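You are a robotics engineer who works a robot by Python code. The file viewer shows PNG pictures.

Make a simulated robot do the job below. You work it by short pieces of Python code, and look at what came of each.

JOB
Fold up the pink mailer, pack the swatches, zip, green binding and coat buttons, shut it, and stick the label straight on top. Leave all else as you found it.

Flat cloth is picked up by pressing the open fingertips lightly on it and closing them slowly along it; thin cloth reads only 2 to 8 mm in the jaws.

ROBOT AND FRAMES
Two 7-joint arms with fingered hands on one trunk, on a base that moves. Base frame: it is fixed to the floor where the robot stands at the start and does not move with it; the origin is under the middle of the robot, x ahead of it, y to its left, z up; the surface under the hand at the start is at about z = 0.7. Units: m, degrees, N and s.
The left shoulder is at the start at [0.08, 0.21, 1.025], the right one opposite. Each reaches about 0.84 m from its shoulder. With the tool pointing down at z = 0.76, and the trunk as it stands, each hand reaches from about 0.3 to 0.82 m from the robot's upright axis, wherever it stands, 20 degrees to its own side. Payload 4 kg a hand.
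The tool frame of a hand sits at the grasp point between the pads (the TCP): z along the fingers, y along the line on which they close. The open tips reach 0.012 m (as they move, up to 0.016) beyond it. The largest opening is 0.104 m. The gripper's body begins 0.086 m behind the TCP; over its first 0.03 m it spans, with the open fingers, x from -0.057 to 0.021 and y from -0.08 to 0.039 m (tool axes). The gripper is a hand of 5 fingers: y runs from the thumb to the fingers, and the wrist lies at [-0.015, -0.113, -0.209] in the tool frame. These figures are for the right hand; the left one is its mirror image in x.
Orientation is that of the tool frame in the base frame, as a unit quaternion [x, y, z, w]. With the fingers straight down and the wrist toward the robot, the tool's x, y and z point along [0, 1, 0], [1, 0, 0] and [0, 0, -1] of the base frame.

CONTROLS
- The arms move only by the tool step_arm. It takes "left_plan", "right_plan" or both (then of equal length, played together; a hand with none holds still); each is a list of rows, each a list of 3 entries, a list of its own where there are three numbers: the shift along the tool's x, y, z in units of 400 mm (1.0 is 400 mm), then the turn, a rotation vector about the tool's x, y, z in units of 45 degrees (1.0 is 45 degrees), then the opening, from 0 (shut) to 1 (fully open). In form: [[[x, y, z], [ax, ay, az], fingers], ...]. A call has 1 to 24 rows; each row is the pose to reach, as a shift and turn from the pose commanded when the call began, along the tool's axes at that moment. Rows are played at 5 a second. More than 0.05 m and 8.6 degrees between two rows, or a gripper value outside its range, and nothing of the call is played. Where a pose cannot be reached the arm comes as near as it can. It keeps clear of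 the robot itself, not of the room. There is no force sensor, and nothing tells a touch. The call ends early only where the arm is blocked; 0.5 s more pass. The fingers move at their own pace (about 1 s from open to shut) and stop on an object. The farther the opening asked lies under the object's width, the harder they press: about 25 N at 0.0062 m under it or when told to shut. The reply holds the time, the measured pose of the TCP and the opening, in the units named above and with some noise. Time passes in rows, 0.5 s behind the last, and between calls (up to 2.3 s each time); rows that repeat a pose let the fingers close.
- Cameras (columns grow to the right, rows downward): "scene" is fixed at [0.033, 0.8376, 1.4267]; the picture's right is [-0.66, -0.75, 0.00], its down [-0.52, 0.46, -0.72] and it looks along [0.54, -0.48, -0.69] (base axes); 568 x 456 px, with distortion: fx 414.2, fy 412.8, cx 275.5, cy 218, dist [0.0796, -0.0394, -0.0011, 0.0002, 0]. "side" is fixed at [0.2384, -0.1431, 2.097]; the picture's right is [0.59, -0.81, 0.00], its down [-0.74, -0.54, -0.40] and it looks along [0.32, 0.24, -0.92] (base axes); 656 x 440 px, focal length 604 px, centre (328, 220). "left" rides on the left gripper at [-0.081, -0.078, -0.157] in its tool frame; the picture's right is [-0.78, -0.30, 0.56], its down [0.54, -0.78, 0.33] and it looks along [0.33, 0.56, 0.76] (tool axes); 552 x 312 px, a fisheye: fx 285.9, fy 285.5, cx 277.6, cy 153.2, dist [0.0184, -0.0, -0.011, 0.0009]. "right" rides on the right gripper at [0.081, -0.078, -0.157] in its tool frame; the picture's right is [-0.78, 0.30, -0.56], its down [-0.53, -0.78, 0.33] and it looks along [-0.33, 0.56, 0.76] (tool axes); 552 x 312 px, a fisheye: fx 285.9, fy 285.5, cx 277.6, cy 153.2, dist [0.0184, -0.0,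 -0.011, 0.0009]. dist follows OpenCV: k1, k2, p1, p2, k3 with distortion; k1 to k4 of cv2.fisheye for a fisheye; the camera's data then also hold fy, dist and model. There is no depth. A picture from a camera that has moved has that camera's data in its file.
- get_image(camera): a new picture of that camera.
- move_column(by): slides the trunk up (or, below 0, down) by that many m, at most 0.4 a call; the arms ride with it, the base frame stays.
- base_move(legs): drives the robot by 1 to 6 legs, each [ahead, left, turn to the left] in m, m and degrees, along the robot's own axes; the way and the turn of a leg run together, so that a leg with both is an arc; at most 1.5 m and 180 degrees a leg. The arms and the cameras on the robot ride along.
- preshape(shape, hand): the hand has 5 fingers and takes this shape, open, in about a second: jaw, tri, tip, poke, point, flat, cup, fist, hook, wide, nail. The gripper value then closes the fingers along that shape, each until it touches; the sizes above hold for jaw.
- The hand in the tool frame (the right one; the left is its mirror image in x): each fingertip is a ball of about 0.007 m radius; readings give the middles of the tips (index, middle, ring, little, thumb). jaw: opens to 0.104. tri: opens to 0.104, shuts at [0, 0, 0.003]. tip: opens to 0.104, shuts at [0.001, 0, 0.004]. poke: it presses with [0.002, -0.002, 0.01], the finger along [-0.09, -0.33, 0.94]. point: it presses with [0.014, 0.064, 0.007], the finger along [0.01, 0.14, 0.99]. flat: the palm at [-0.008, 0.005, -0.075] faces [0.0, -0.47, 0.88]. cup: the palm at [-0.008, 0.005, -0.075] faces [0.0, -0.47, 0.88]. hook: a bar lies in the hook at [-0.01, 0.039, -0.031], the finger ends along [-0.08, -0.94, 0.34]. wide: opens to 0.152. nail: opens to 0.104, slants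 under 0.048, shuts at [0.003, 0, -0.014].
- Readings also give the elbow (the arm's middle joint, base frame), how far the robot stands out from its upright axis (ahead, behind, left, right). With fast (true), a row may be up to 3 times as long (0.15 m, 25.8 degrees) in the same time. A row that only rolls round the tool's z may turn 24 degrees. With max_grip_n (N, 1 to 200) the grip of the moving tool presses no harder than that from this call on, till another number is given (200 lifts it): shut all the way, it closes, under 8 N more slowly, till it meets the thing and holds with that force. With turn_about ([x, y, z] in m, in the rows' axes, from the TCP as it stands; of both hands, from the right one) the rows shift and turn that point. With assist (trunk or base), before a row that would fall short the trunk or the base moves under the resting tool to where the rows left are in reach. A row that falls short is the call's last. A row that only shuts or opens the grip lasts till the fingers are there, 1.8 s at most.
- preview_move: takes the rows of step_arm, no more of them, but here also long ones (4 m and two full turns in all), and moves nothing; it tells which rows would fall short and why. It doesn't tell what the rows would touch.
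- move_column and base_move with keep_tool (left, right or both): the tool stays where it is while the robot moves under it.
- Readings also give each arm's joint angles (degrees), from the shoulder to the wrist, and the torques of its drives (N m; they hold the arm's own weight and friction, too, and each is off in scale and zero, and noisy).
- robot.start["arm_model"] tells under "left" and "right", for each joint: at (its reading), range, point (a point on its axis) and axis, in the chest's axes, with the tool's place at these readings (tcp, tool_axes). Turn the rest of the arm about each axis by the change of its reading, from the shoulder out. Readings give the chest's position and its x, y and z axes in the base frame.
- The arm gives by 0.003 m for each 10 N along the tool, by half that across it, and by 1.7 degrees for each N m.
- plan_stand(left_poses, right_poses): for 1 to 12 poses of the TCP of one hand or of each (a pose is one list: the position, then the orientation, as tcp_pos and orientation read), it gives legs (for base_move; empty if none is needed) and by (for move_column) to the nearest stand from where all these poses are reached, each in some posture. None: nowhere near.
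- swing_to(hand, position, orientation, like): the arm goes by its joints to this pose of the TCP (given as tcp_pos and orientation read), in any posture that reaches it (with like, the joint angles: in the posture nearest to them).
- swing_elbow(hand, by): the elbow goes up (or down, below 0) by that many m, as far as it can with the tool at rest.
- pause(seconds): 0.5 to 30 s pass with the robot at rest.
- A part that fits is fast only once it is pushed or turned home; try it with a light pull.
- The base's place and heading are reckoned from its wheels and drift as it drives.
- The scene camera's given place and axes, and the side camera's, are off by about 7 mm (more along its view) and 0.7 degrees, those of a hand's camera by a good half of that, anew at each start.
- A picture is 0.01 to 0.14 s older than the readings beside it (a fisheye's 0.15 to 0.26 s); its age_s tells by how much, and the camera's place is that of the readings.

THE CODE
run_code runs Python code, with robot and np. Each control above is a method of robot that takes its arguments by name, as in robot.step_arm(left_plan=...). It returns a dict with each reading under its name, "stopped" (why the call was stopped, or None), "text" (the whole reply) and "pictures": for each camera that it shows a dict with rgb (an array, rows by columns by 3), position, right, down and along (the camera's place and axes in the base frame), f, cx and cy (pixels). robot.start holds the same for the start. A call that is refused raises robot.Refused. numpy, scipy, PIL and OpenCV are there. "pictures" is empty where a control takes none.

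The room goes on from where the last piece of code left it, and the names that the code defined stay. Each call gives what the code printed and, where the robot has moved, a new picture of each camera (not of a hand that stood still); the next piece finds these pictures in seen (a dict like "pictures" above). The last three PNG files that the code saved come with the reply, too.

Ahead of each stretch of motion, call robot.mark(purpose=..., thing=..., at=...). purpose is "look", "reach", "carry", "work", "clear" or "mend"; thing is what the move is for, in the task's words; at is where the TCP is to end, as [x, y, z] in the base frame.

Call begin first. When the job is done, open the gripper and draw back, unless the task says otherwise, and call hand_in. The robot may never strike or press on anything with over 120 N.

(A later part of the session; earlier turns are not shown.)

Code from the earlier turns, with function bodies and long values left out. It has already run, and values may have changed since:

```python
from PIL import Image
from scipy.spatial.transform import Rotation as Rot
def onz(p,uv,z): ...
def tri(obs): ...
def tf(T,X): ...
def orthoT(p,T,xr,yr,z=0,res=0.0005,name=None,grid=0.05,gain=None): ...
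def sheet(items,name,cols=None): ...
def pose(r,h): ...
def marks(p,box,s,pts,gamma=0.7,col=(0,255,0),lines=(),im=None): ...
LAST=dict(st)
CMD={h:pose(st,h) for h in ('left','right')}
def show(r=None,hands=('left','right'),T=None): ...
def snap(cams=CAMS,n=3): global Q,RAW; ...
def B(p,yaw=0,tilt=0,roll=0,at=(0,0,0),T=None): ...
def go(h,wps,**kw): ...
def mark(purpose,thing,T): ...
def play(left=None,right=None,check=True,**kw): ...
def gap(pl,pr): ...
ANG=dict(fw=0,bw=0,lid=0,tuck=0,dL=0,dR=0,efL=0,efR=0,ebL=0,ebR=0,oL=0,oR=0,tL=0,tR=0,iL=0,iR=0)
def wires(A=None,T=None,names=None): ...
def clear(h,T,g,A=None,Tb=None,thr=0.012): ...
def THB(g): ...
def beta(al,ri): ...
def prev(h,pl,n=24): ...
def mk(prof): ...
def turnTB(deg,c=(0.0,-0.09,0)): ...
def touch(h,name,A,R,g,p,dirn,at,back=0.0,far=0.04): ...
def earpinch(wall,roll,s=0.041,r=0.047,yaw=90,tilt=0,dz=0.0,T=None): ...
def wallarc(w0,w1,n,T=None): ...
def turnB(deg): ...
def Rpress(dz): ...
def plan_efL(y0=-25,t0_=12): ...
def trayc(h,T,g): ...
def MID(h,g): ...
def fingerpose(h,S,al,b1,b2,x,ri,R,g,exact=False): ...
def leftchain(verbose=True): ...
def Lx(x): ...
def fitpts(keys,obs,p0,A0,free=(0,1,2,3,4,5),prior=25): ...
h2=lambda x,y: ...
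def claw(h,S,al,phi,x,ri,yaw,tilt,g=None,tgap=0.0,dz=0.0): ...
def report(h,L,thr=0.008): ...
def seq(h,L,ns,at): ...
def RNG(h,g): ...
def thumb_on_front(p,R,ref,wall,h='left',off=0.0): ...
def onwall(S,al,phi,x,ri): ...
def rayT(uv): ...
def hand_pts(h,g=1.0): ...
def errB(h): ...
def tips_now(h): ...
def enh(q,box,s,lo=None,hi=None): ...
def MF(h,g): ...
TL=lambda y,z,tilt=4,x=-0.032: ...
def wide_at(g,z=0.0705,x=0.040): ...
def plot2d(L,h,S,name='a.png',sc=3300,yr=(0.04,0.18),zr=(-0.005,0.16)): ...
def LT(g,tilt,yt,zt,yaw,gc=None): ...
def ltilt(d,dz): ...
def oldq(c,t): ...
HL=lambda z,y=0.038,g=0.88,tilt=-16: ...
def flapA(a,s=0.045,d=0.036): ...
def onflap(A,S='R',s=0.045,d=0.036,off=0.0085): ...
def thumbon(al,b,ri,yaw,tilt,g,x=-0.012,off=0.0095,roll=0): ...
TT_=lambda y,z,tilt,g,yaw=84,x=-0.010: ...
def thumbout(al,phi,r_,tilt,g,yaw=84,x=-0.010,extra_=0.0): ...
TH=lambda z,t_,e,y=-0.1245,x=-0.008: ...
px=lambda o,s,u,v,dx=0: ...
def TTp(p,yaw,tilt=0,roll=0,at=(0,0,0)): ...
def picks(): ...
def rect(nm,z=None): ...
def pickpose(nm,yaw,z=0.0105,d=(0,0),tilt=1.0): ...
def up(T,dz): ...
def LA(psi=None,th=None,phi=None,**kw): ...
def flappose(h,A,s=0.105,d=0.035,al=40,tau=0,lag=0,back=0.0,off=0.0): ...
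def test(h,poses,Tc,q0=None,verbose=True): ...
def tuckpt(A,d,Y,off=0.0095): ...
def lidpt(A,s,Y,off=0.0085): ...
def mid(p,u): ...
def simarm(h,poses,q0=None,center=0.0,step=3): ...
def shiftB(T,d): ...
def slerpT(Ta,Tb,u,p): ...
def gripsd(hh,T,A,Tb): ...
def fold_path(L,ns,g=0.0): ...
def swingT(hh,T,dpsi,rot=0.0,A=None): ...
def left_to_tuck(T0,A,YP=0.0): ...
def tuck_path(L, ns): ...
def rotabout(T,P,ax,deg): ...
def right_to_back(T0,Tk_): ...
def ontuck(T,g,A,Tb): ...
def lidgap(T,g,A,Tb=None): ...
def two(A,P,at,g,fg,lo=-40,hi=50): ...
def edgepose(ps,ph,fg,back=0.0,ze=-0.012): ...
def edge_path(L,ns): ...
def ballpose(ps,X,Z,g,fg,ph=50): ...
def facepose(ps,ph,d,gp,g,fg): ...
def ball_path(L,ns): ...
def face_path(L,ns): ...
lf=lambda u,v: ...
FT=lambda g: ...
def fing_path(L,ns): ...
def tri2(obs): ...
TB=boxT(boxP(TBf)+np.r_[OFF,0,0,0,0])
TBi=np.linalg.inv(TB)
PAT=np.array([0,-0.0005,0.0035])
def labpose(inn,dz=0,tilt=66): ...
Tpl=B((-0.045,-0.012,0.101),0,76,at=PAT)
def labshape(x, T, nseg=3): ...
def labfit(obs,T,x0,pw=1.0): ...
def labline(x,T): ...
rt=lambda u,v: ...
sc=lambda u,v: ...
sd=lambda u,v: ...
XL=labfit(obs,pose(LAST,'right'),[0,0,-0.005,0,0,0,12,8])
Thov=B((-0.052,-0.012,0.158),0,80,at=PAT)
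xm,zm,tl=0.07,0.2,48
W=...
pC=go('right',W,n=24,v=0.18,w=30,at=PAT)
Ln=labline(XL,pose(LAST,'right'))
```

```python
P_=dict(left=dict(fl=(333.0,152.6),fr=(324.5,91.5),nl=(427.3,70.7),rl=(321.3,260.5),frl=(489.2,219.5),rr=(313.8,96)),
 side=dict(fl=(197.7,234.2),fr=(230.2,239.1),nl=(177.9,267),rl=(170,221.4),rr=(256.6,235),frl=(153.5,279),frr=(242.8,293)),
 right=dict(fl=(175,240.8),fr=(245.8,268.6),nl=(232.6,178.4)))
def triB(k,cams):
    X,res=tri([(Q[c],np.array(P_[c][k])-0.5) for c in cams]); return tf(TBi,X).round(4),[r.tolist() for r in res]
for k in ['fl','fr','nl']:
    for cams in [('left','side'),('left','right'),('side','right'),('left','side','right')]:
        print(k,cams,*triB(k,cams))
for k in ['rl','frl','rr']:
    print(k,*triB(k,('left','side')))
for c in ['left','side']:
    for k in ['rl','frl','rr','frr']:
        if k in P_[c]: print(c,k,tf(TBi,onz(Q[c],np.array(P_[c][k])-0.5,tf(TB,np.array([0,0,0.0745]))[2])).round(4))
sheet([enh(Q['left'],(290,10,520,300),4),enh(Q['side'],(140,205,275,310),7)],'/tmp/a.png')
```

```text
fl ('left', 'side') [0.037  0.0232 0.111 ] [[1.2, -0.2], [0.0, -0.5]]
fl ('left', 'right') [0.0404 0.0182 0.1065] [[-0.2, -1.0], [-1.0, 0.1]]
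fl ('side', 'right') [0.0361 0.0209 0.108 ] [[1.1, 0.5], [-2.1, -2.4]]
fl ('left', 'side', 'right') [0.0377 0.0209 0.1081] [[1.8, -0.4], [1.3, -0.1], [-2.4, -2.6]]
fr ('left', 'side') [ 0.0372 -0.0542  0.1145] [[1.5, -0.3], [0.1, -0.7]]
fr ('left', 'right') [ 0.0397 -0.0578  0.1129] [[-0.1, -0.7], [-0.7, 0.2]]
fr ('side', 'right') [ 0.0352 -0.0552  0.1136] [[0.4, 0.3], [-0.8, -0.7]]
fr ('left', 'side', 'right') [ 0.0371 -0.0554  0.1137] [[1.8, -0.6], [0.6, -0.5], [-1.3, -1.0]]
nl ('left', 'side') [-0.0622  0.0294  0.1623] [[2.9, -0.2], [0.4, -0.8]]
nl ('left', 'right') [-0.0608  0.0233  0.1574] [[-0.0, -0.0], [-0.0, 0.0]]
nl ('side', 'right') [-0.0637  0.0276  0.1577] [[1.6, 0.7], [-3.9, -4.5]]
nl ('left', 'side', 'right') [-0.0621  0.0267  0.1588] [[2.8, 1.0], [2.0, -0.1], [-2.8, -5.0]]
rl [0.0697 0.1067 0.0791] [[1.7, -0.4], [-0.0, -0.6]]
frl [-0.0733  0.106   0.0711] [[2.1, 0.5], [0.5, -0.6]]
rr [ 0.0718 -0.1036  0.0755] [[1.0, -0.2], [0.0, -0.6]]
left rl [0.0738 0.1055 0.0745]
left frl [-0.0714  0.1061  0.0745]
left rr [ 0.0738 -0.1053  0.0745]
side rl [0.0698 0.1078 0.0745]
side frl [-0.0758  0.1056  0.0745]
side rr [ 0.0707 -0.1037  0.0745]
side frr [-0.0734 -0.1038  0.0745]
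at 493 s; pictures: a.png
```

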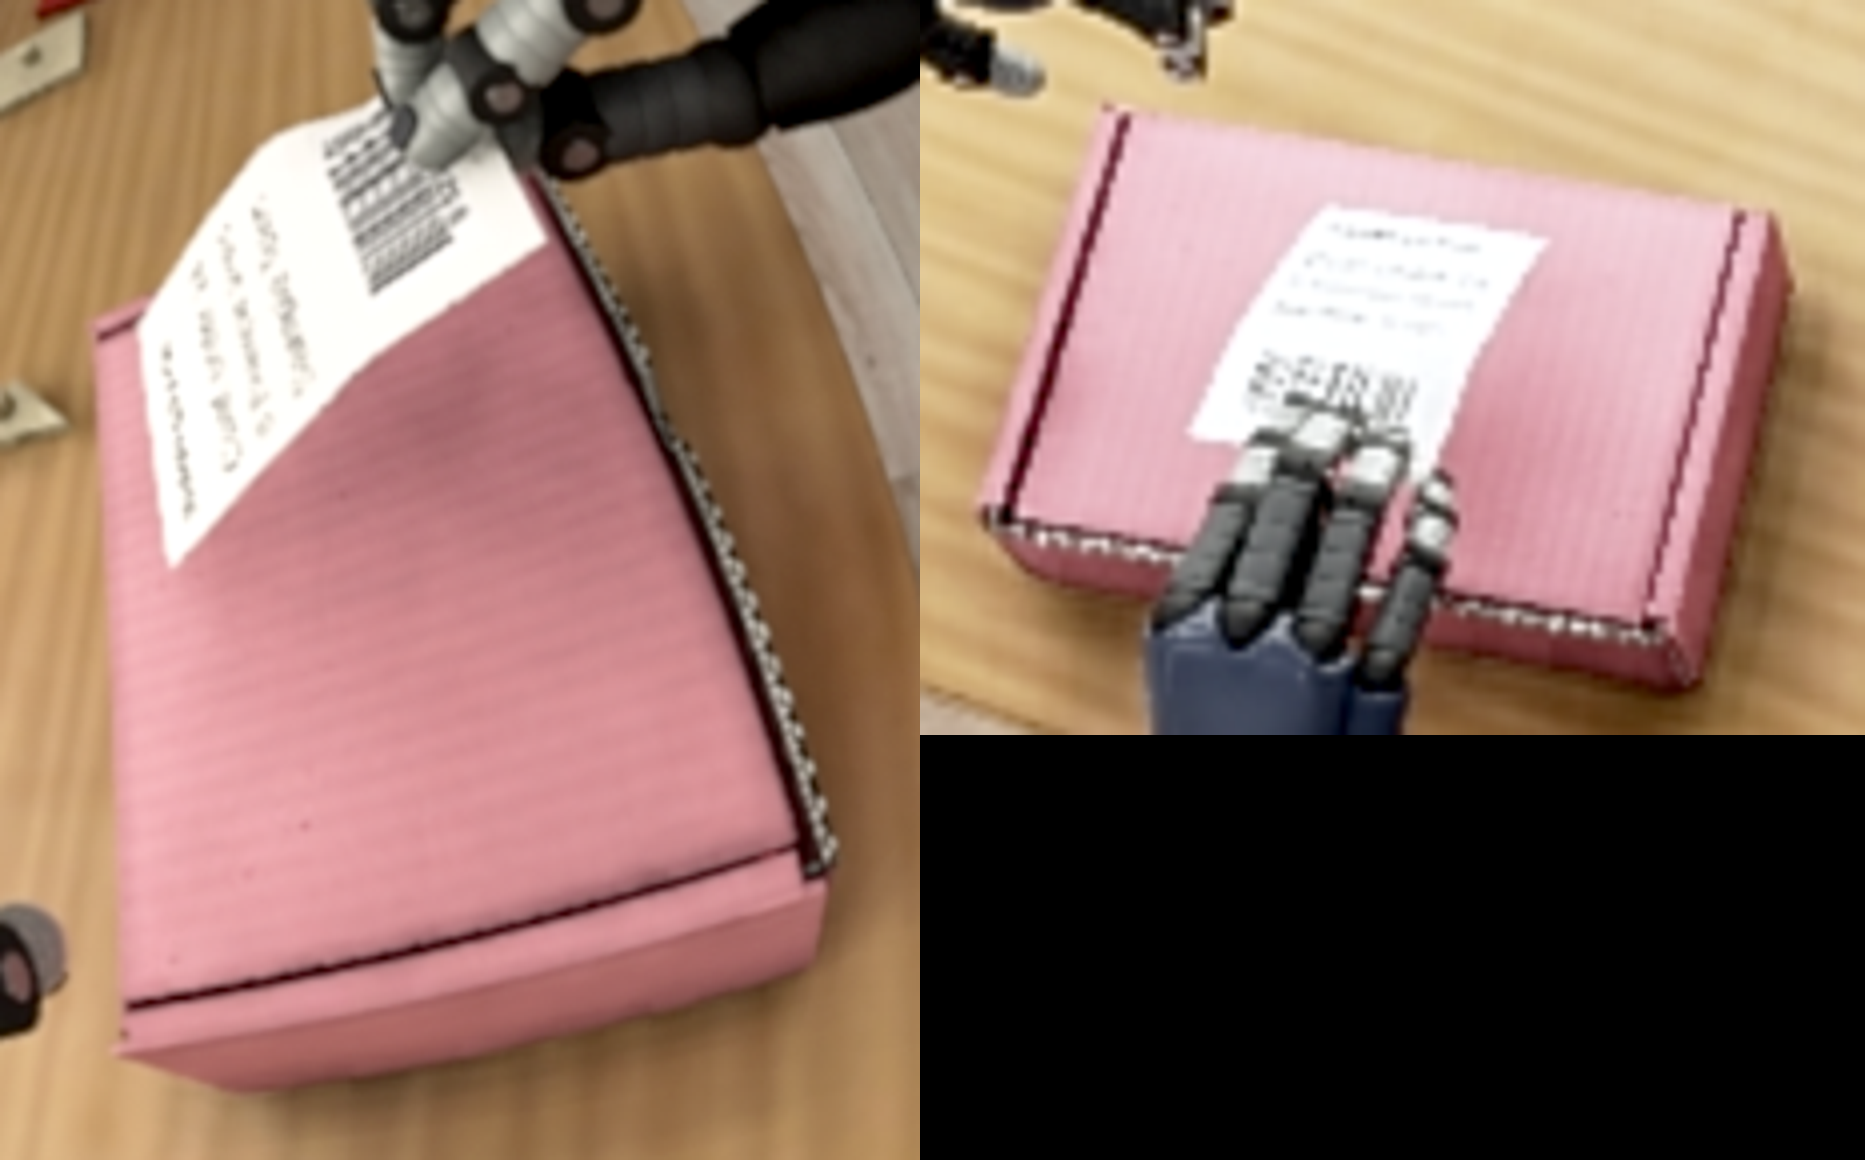

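```python
def RL(p,tilt,yaw=1.5,roll=3.5):
    T=B(p,0,tilt,at=PAT); P=tf(T,np.array(PAT))
    for ax,d in ((TB[:3,0],roll),(TB[:3,2],yaw)):
        R=Rot.from_rotvec(ax*np.radians(d)).as_matrix(); M=np.eye(4); M[:3,:3]=R; M[:3,3]=P-R@P; T=M@T
    return T
# label corners in the tool frame
LC={k:tf(np.linalg.inv(pose(LAST,'right'))@TB,np.array(v)) for k,v in dict(fl=(0.0378,0.022,0.1095),fr=(0.038,-0.055,0.114),nl=(-0.0618,0.0275,0.160)).items()}
Tpre=RL((-0.032,-0.0135,0.1265),80)
for k,v in LC.items(): print(k,tf(TBi@Tpre,v).round(4))
Tpl=RL((-0.045,-0.0135,0.102),76)
print(clear('right',Tpre,0,thr=0.03),clear('right',Tpl,0,thr=0.03))
pl=go('right',[(Tpre,0)],v=0.06,at=PAT); print(len(pl),prev('right',pl+[(Tpl,0)]))
for yaw in (-75,-90):
  for tilt in (0,12):
    g=0.35
    Tp=B((0.042,0.013,0.0745+0.007),yaw,tilt,at=THB(g))
    print(yaw,tilt,prev('left',go('left',[(Tp,g)])),gap([(Tp,g)],[(Tpl,0)]),clear('left',Tp,g))
```

```text
fl [0.0581 0.0243 0.0783]
fr [ 0.0604 -0.0528  0.0783]
nl [-0.0417  0.0242  0.1287]
{'fw': (26, '5-6'), 'lid': (28, '5'), 'tuck': (28, '5')} {'fw': (5, '5'), 'lid': (8, '4-5'), 'tuck': (8, '4-5')}
4 every row is in reach
-75 0 every row is in reach (np.float64(0.069), 0, 6, 0) {'bw': (3, '1'), 'lid': (-1, '1')}
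-75 12 every row is in reach (np.float64(0.069), 0, 6, 0) {'bw': (12, '1'), 'lid': (0, '4')}
-90 0 every row is in reach (np.float64(0.064), 0, 7, 1) {'bw': (4, '2'), 'lid': (-1, '1')}
-90 12 every row is in reach (np.float64(0.065), 0, 7, 1) {'lid': (0, '4')}
at 493 s; pictures: scene, side
```

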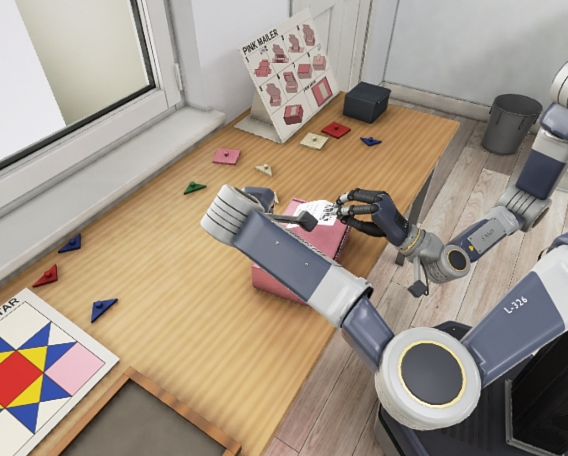

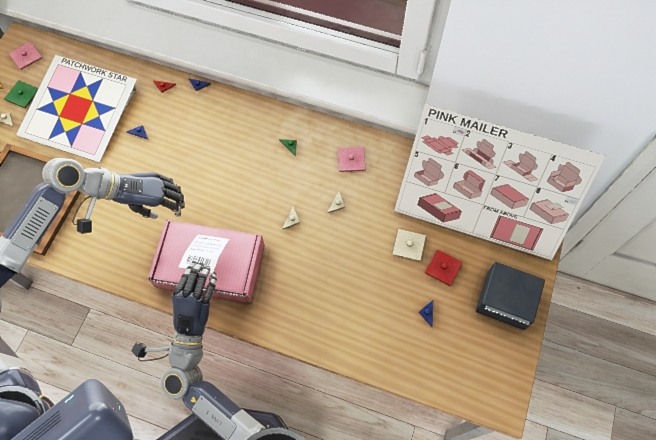

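```python
Tpre=RL((-0.033,-0.013,0.1265),80,yaw=1.2)
Tpl=RL((-0.045,-0.013,0.102),76,yaw=1.2)
mark('carry','label',Tpl)
play(right=go('right',[(Tpre,0)],v=0.045,at=PAT))
show(hands=('right',))
snap(('scene','side','left','right'),6)
sheet([enh(Q['left'],(290,10,520,300),4),enh(Q['side'],(140,205,275,310),7)],'/tmp/a.png')
sheet([enh(Q['right'],(20,120,340,312),5)],'/tmp/b.png')
```

```text
t 495.3 stopped None ["right joints allow a turn about the tool's z of: [90.0, -60.0]"]
  right tcp [-0.039  -0.0133  0.1285] err mm [-2.6 -0.1  0.9] deg 0.3 w 0.0 q [ -42    6  -16   78 -122  -67  115] tau [ 0.3  7.2  0.7  6.2 -1.  -0.4 -0. ]
at 495 s; pictures: scene, right, side, a.png, b.png
```

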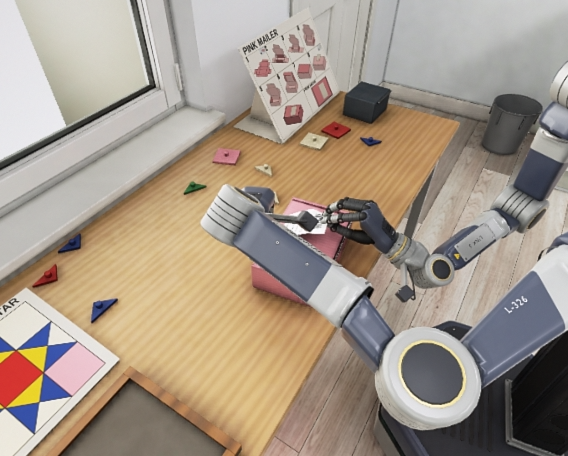

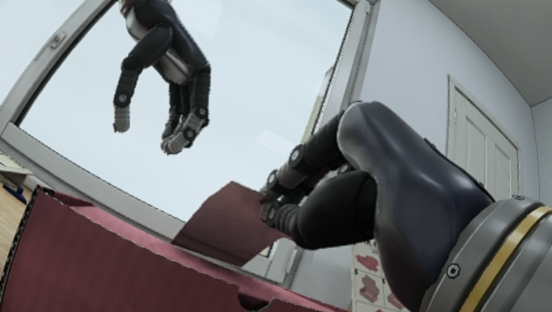

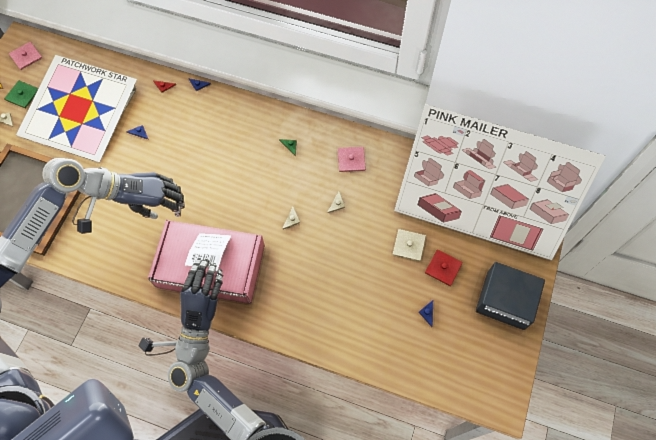

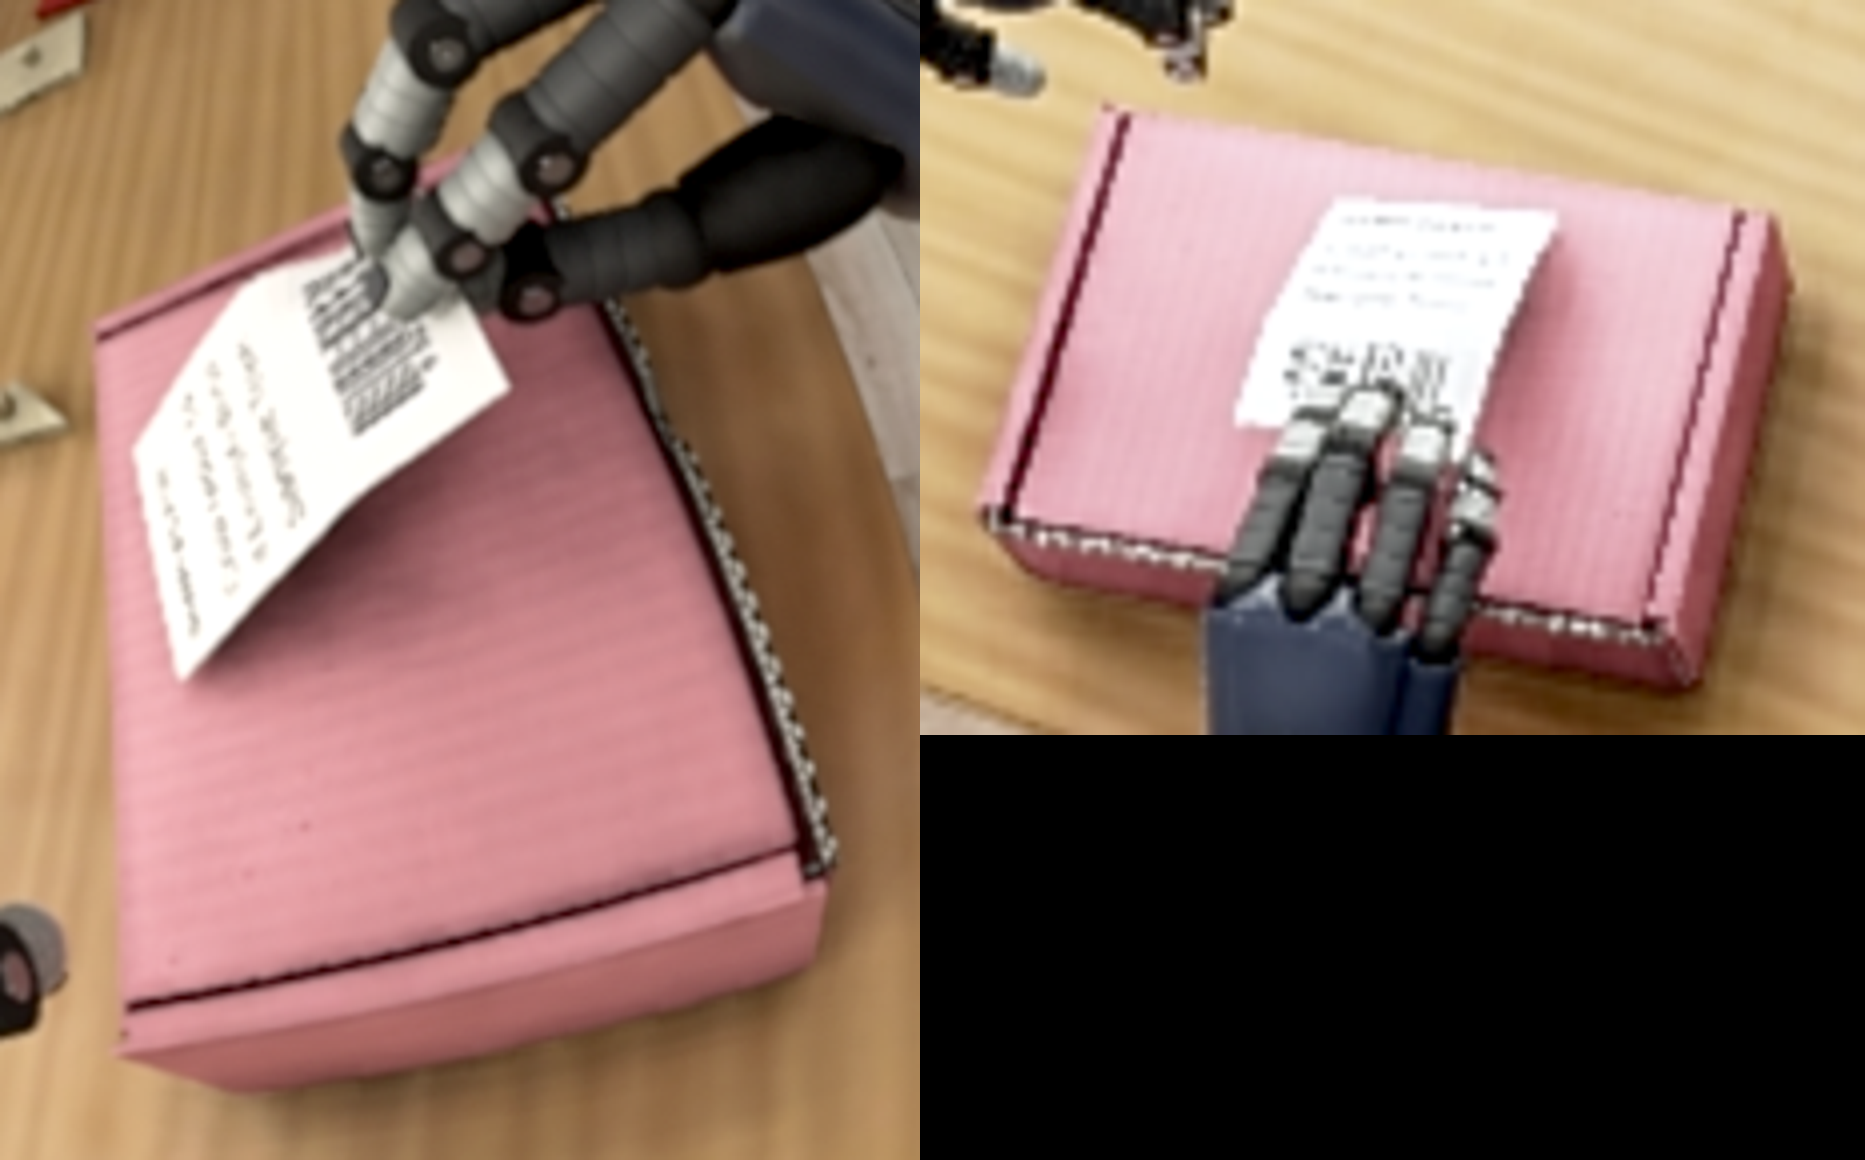

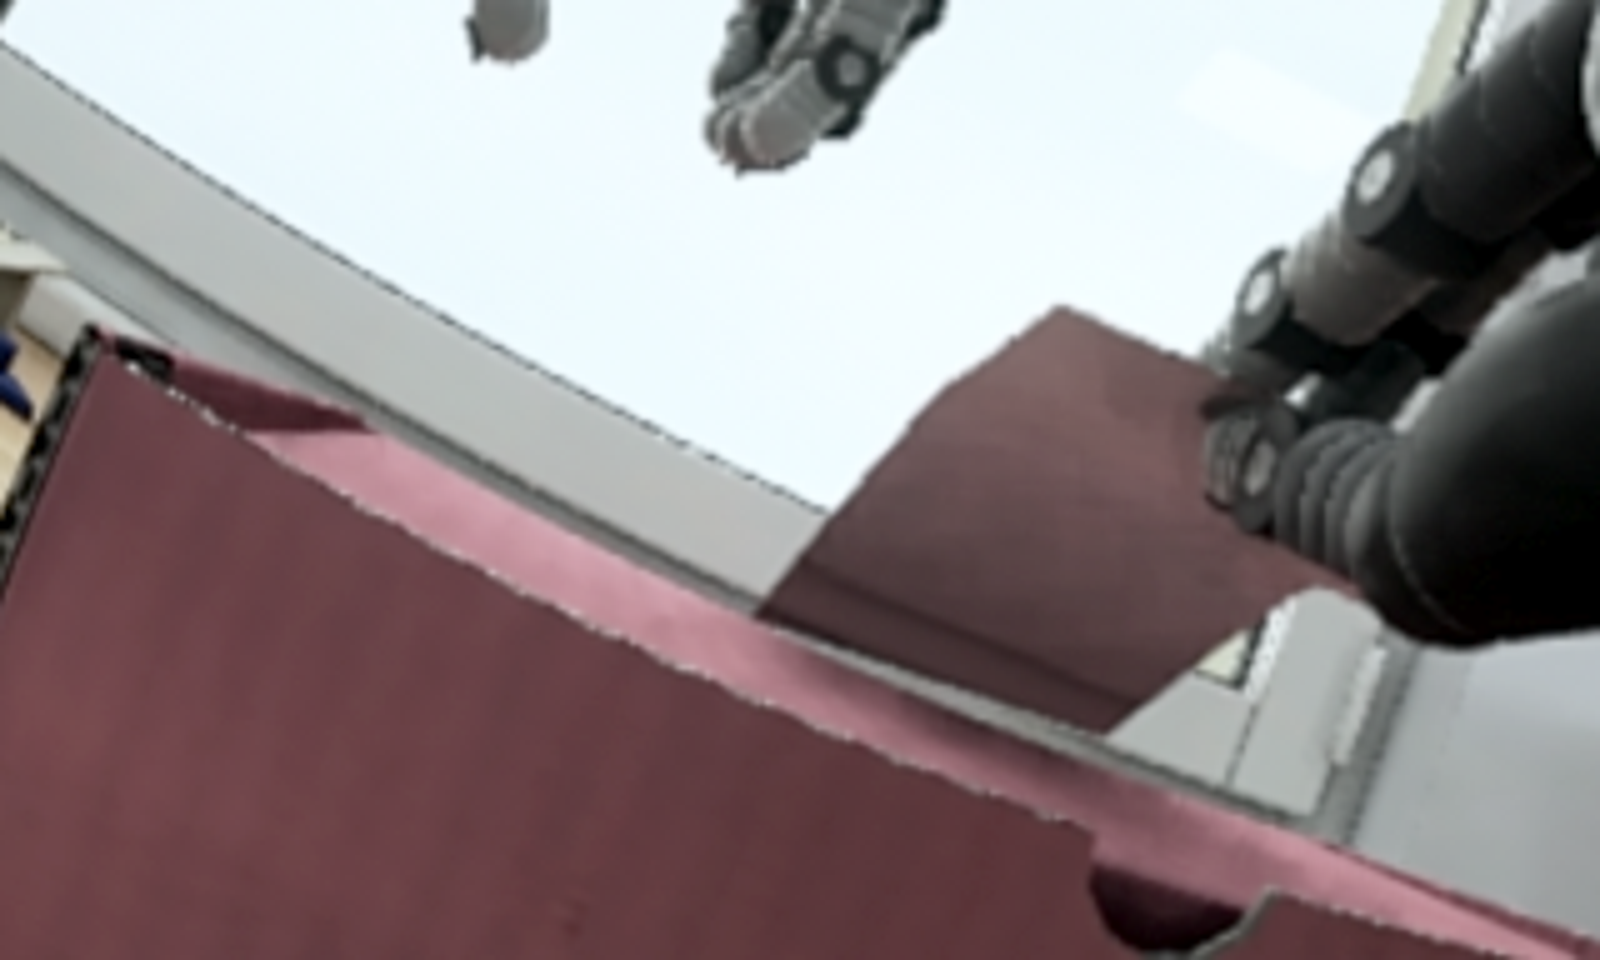

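```python
cl=lambda x,y:(290+x/4,10+y/4); cs=lambda x,y:(140+(x-920)/7,205+y/7); cg=lambda x,y:(20+x/5,120+y/5)
P_['left'].update(fl=cl(184,683),fr=cl(132,450),nl=cl(512,386),kl=cl(352,503),kr=cl(250,279))
P_['side'].update(fl=cs(1334,197),fr=cs(1558,213),nl=cs(1234,423))
P_['right'].update(fl=cg(752,612),fr=cg(1107,735),nl=cg(1061,305),kl=cg(945,388))
for k in ['fl','fr','nl']:
    for cams in [('left','side'),('left','right'),('side','right')]:
        print(k,cams,*triB(k,cams))
print('kl',*triB('kl',('left','right')))
for k,v in LC.items(): print(k,tf(TBi@pose(LAST,'right'),v).round(4))
zt=tf(TB,np.array([0,0,0.0765]))[2]
a=orthoT(Q['side'],TB,(-0.1,0.1),(-0.12,0.12),z=0.0765,res=0.00025,grid=0.02)
b=orthoT(Q['left'],TB,(-0.1,0.1),(-0.12,0.12),z=0.0765,res=0.00025,grid=0.02)
sheet([a,b],'/tmp/a.png')
```

```text
fl ('left', 'side') [0.0519 0.0306 0.0779] [[0.8, -0.2], [0.0, -0.4]]
fl ('left', 'right') [0.0545 0.0269 0.0744] [[-0.2, -1.1], [-1.2, 0.1]]
fl ('side', 'right') [0.0511 0.0287 0.0758] [[0.9, 0.4], [-1.9, -1.8]]
fr ('left', 'side') [ 0.0585 -0.0461  0.0816] [[1.4, -0.3], [0.0, -0.7]]
fr ('left', 'right') [ 0.0615 -0.0496  0.0794] [[-0.0, -0.5], [-0.6, 0.1]]
fr ('side', 'right') [ 0.0568 -0.047   0.0801] [[0.4, 0.3], [-0.8, -0.7]]
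nl ('left', 'side') [-0.0465  0.026   0.1295] [[2.2, -0.1], [0.3, -0.7]]
nl ('left', 'right') [-0.0448  0.0231  0.1265] [[0.0, 0.4], [0.5, -0.1]]
nl ('side', 'right') [-0.0476  0.0257  0.126 ] [[0.7, 0.3], [-1.9, -1.9]]
kl [-0.0062  0.0251  0.1164] [[-0.2, -2.1], [-2.3, 0.4]]
fl [0.0548 0.0238 0.079 ]
fr [ 0.0563 -0.0533  0.079 ]
nl [-0.0449  0.0246  0.1296]
at 495 s; pictures: a.png
```

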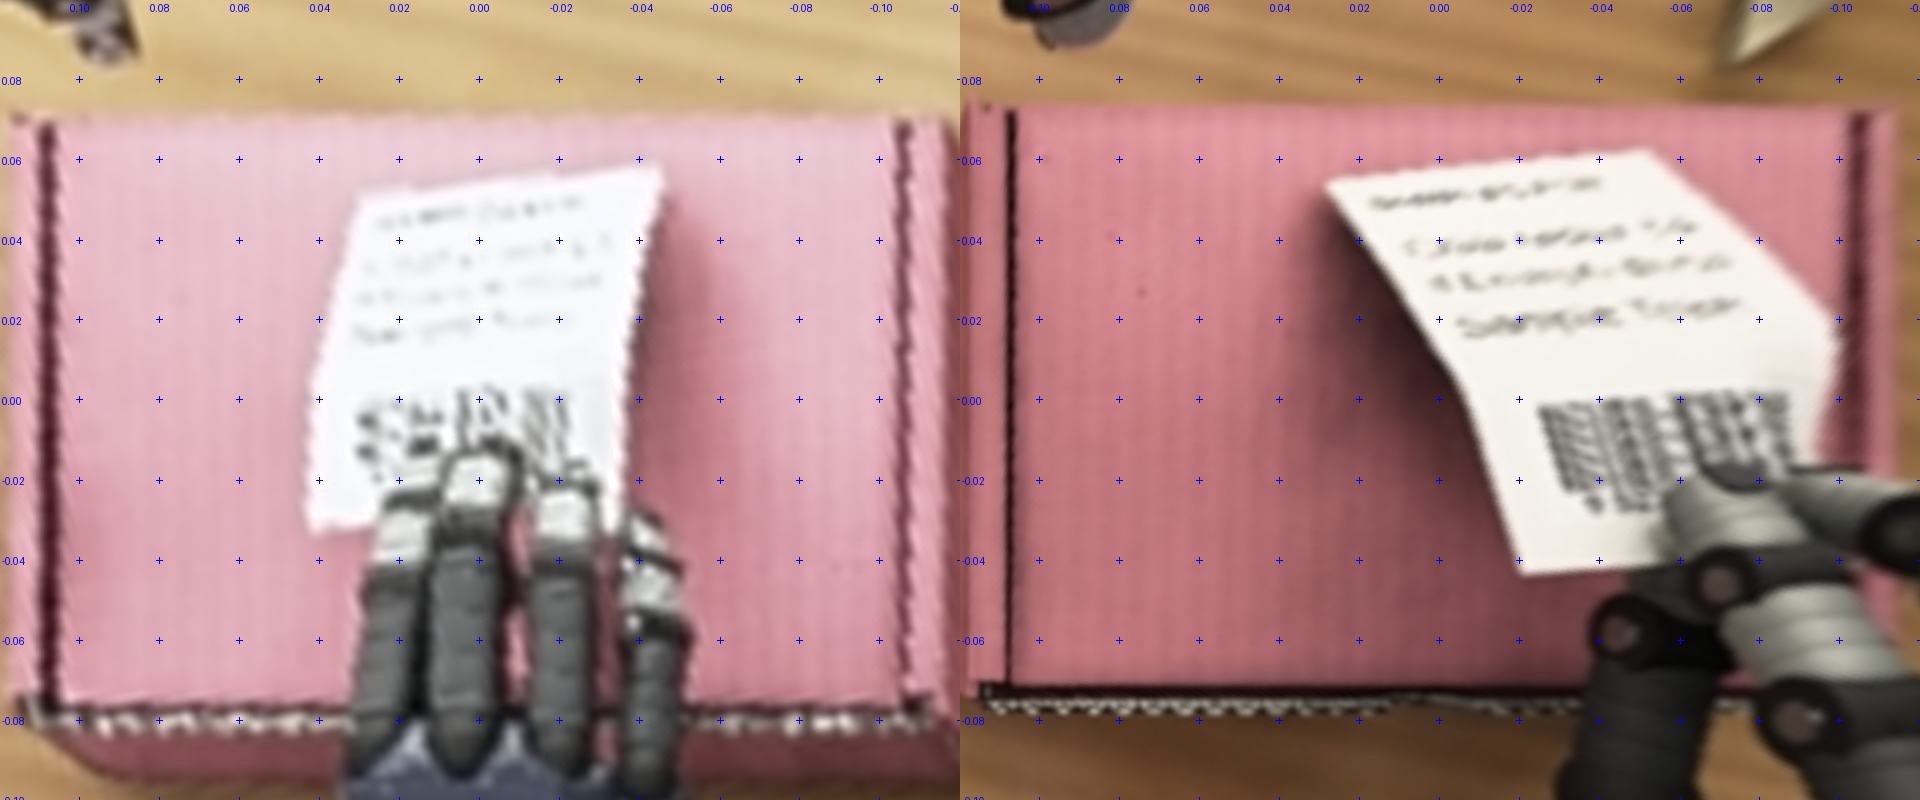

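```python
Pc=tf(TB,np.array([0.053,0.029,0.076]))
T1=rotabout(CMD['right'],Pc,TB[:3,2],-4.2)
print(tf(TBi@T1,np.array(PAT)).round(4))
mark('carry','label',T1)
play(right=go('right',[(T1,0)],n=4,at=PAT))
show(hands=('right',))
snap(('scene','side','left','right'),6)
a=orthoT(Q['side'],TB,(-0.1,0.1),(-0.12,0.12),z=0.0765,res=0.00025,grid=0.02)
b=orthoT(Q['left'],TB,(-0.1,0.1),(-0.12,0.12),z=0.0765,res=0.00025,grid=0.02)
sheet([a,b],'/tmp/c.png')
sheet([enh(Q['left'],(290,10,520,300),4),enh(Q['side'],(140,205,275,310),7)],'/tmp/a.png')
sheet([enh(Q['right'],(20,120,340,312),5)],'/tmp/b.png')
```

```text
[-0.0358 -0.0066  0.1265]
t 496.4 stopped None ["right joints allow a turn about the tool's z of: [80.0, -60.0]"]
  right tcp [-0.0411 -0.0069  0.1285] err mm [-1.9 -0.4  0.9] deg 0.2 w 0.0 q [ -45    9  -17   75 -118  -73  111] tau [-0.5  7.4  0.4  5.6 -1.  -0.4 -0. ]
at 496 s; pictures: scene, right, side, c.png, a.png, b.png
```

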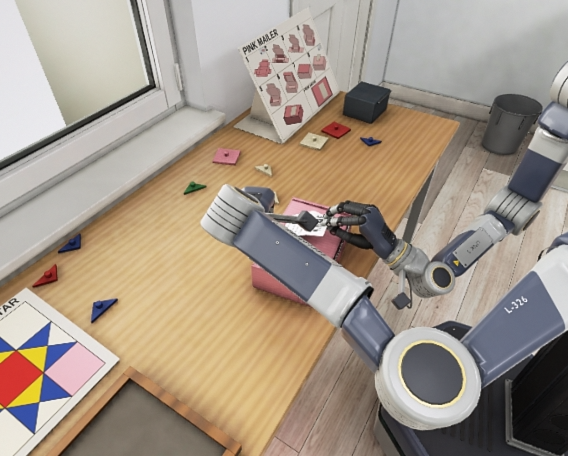

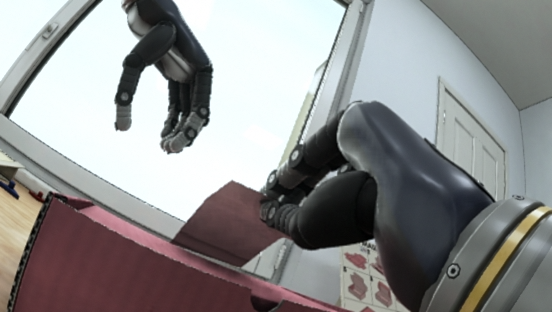

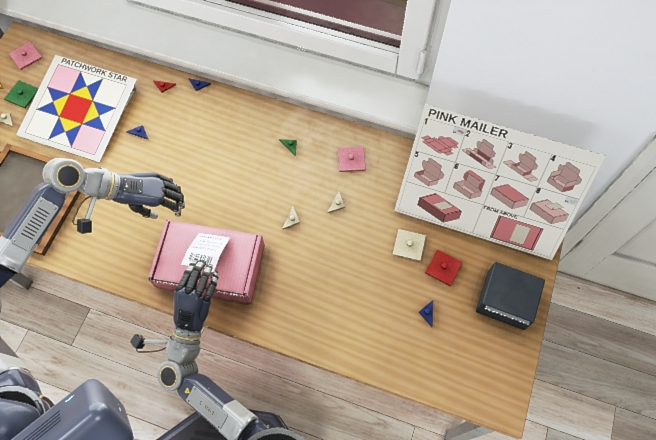

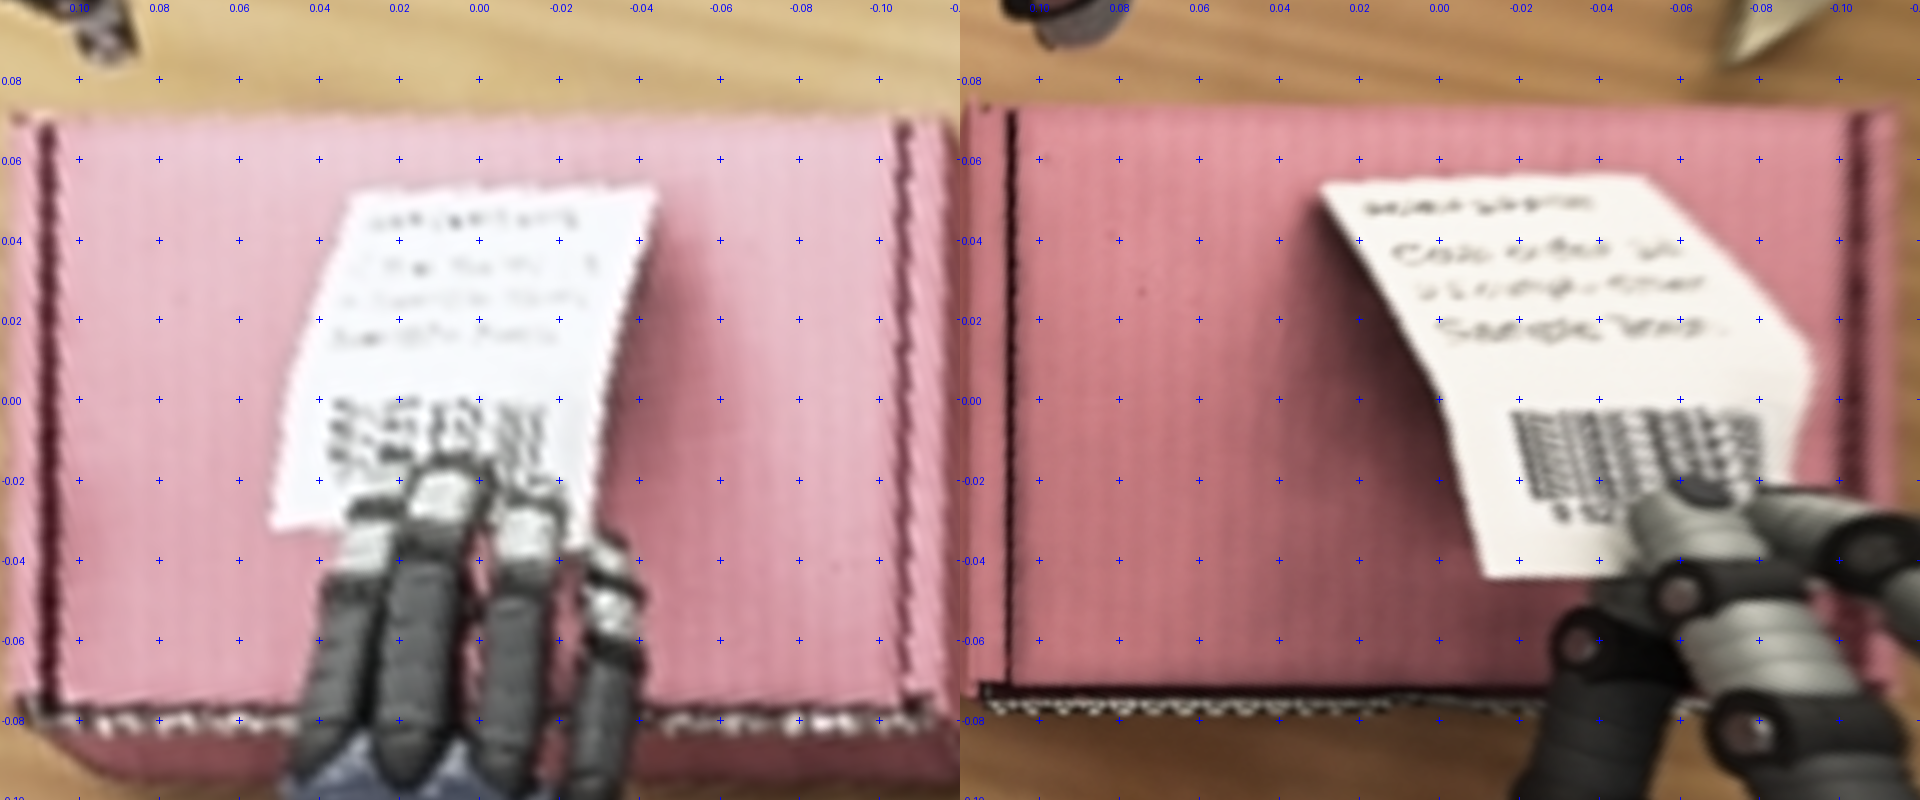

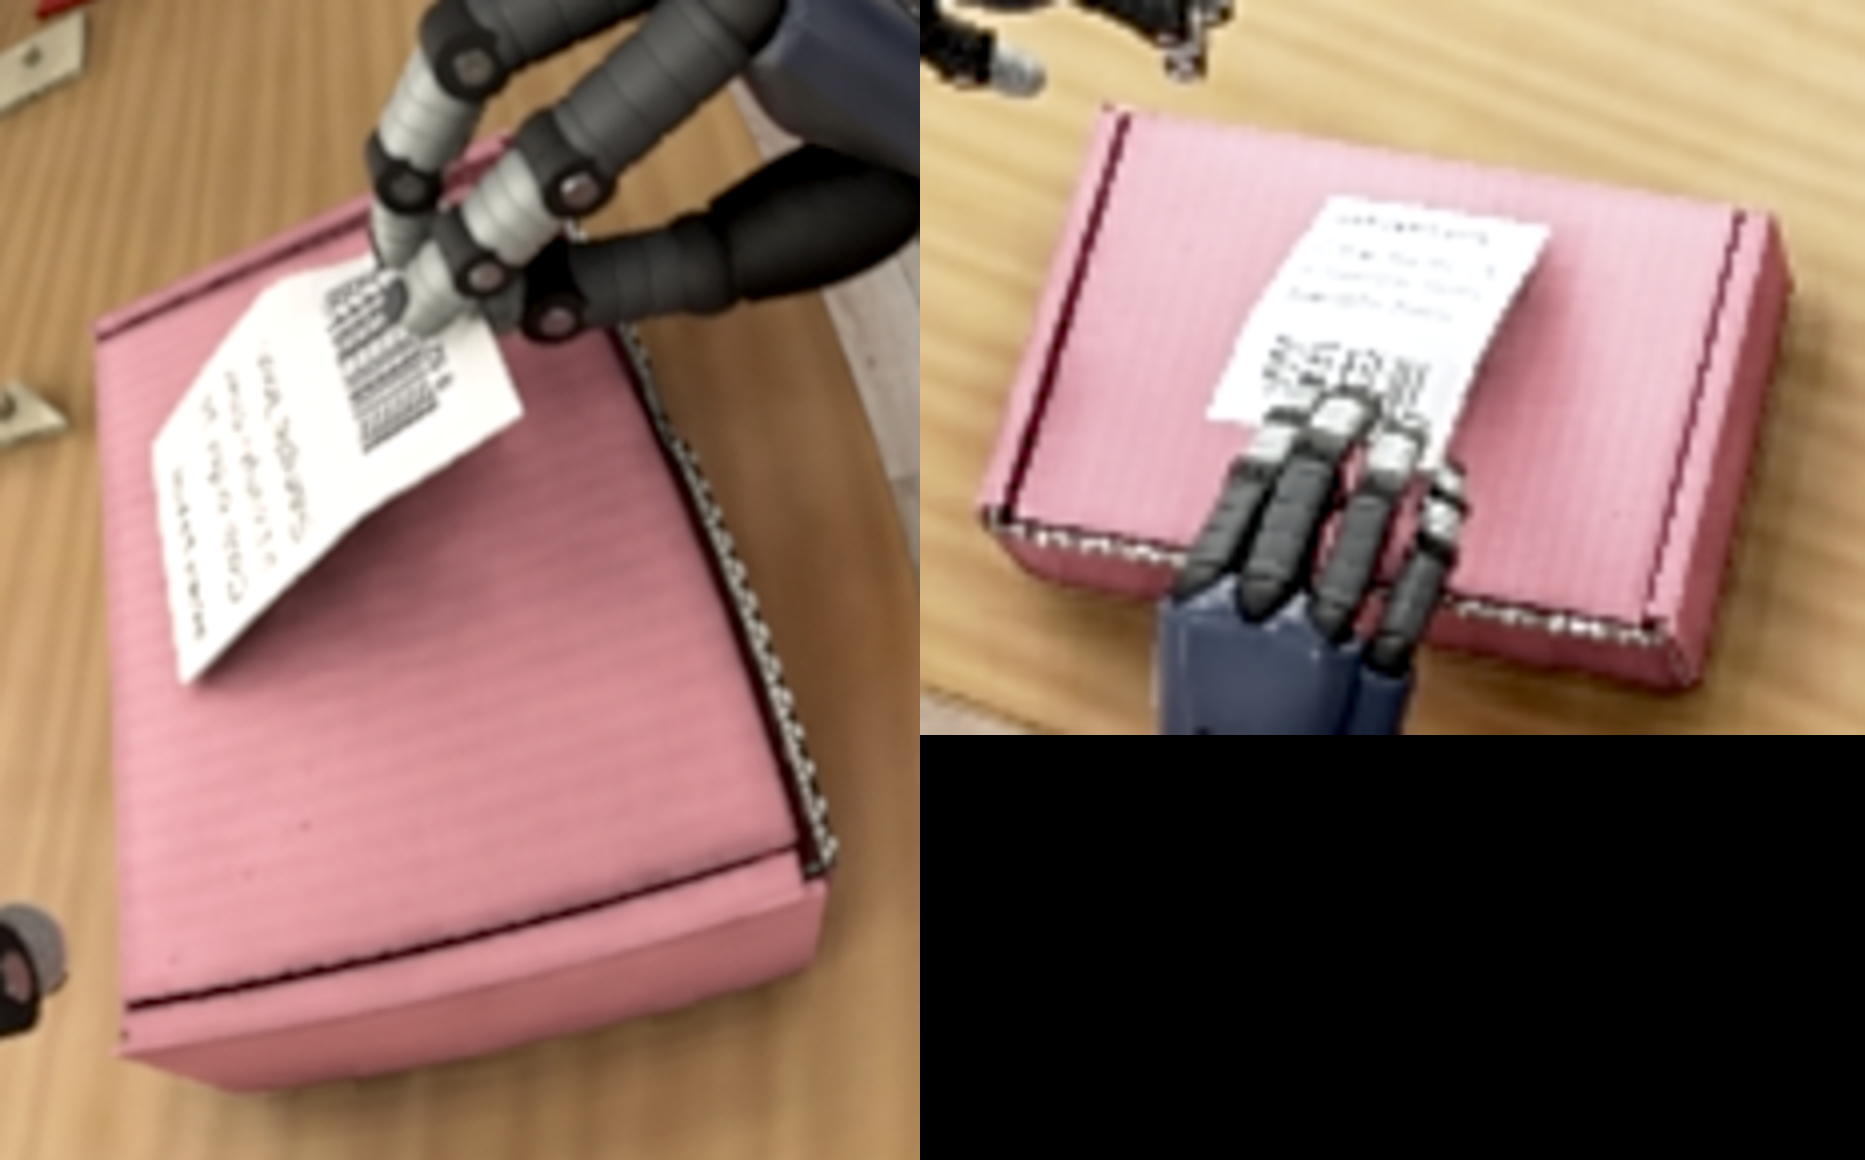

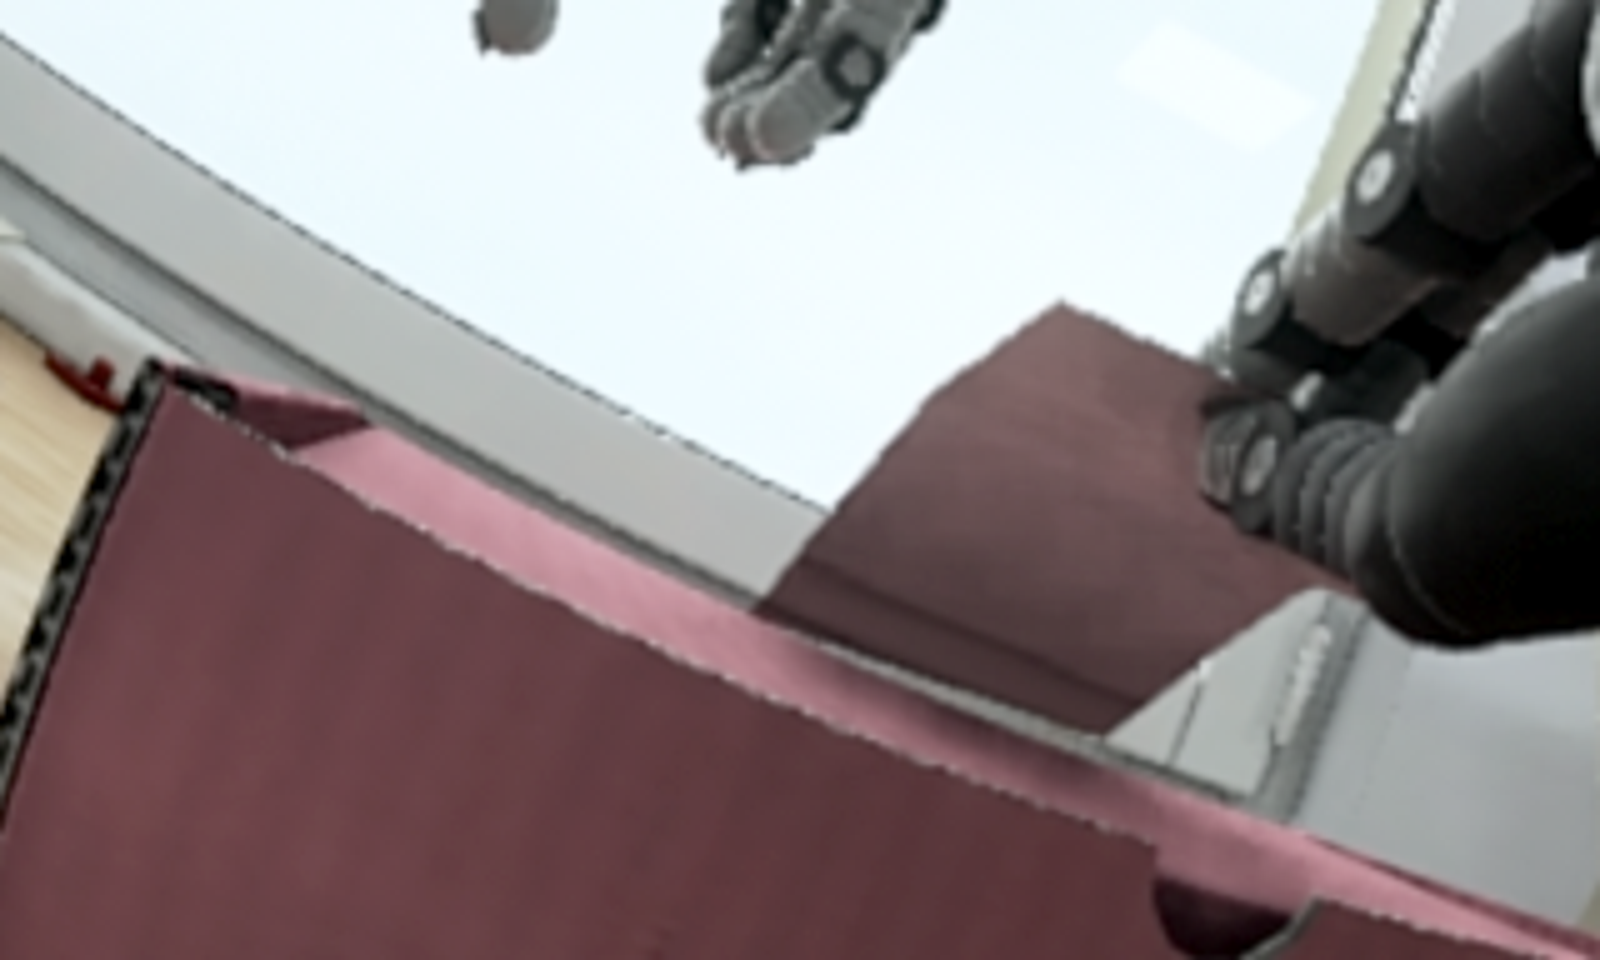

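```python
P_['left'].update(fl=cl(185,686),fr=cl(151,443),nl=cl(524,414),kl=cl(356,524))
P_['side'].update(fl=cs(1328,195),fr=cs(1551,226),nl=cs(1206,417))
P_['right'].update(fl=cg(749,608),fr=cg(1103,737),nl=cg(1061,301),kl=cg(932,392))
for k in ['fl','fr','nl']:
    for cams in [('left','side'),('left','right'),('side','right')]:
        print(k,cams,*triB(k,cams))
print('kl',*triB('kl',('left','right')))
```

```text
fl ('left', 'side') [0.0515 0.0323 0.0791] [[0.5, -0.1], [0.0, -0.2]]
fl ('left', 'right') [0.0542 0.0278 0.0744] [[-0.1, -1.3], [-1.4, 0.1]]
fl ('side', 'right') [0.051  0.0302 0.0762] [[1.1, 0.6], [-2.3, -2.4]]
fr ('left', 'side') [ 0.0527 -0.0451  0.0822] [[0.9, -0.2], [0.0, -0.5]]
fr ('left', 'right') [ 0.0555 -0.0493  0.0788] [[0.0, -0.3], [-0.3, 0.1]]
fr ('side', 'right') [ 0.0517 -0.046   0.0796] [[0.5, 0.4], [-1.1, -1.1]]
nl ('left', 'side') [-0.0467  0.0347  0.1311] [[2.1, -0.1], [0.3, -0.6]]
nl ('left', 'right') [-0.0451  0.0305  0.1266] [[-0.0, 0.1], [0.1, -0.0]]
nl ('side', 'right') [-0.0477  0.0339  0.1266] [[1.0, 0.5], [-2.9, -3.0]]
kl [-0.0059  0.0303  0.1153] [[-0.0, -1.5], [-1.6, 0.2]]
at 496 s; pictures: none, as the robot has not moved
```

```python
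Tm=RL((-0.0405,-0.0068,0.116),78.5,yaw=-2.8)
Tpl=RL((-0.0455,-0.0070,0.102),76,yaw=-2.6)
print(clear('right',Tpl,0,thr=0.03))
mark('carry','label',Tpl)
play(right=go('right',[(Tm,0),(Tpl,0)],n=6,at=PAT))
show(hands=('right',))
def look():
    snap(('scene','side','left','right'),6)
    a=orthoT(Q['side'],TB,(-0.1,0.1),(-0.12,0.12),z=0.0755,res=0.00025,grid=0.02)
    b=orthoT(Q['left'],TB,(-0.1,0.1),(-0.12,0.12),z=0.0755,res=0.00025,grid=0.02)
    sheet([a,b],'/tmp/c.png')
look()
sheet([enh(Q['left'],(290,10,520,300),4),enh(Q['side'],(140,205,275,310),7)],'/tmp/a.png')
sheet([enh(Q['right'],(20,120,340,312),5)],'/tmp/b.png')
```

```text
{'fw': (6, '5'), 'lid': (8, '4-5'), 'tuck': (8, '4-5')}
t 497.9 stopped None ["right joints allow a turn about the tool's z of: [80.0, -60.0]"]
  right tcp [-0.0512 -0.0078  0.105 ] err mm [-2.4 -0.9  1.6] deg 0.3 w 0.0 q [ -46    7  -18   75 -115  -74  110] tau [-0.2  6.9  0.5  5.8 -1.1 -0.3  0. ]
at 498 s; pictures: scene, right, side, c.png, a.png, b.png
```

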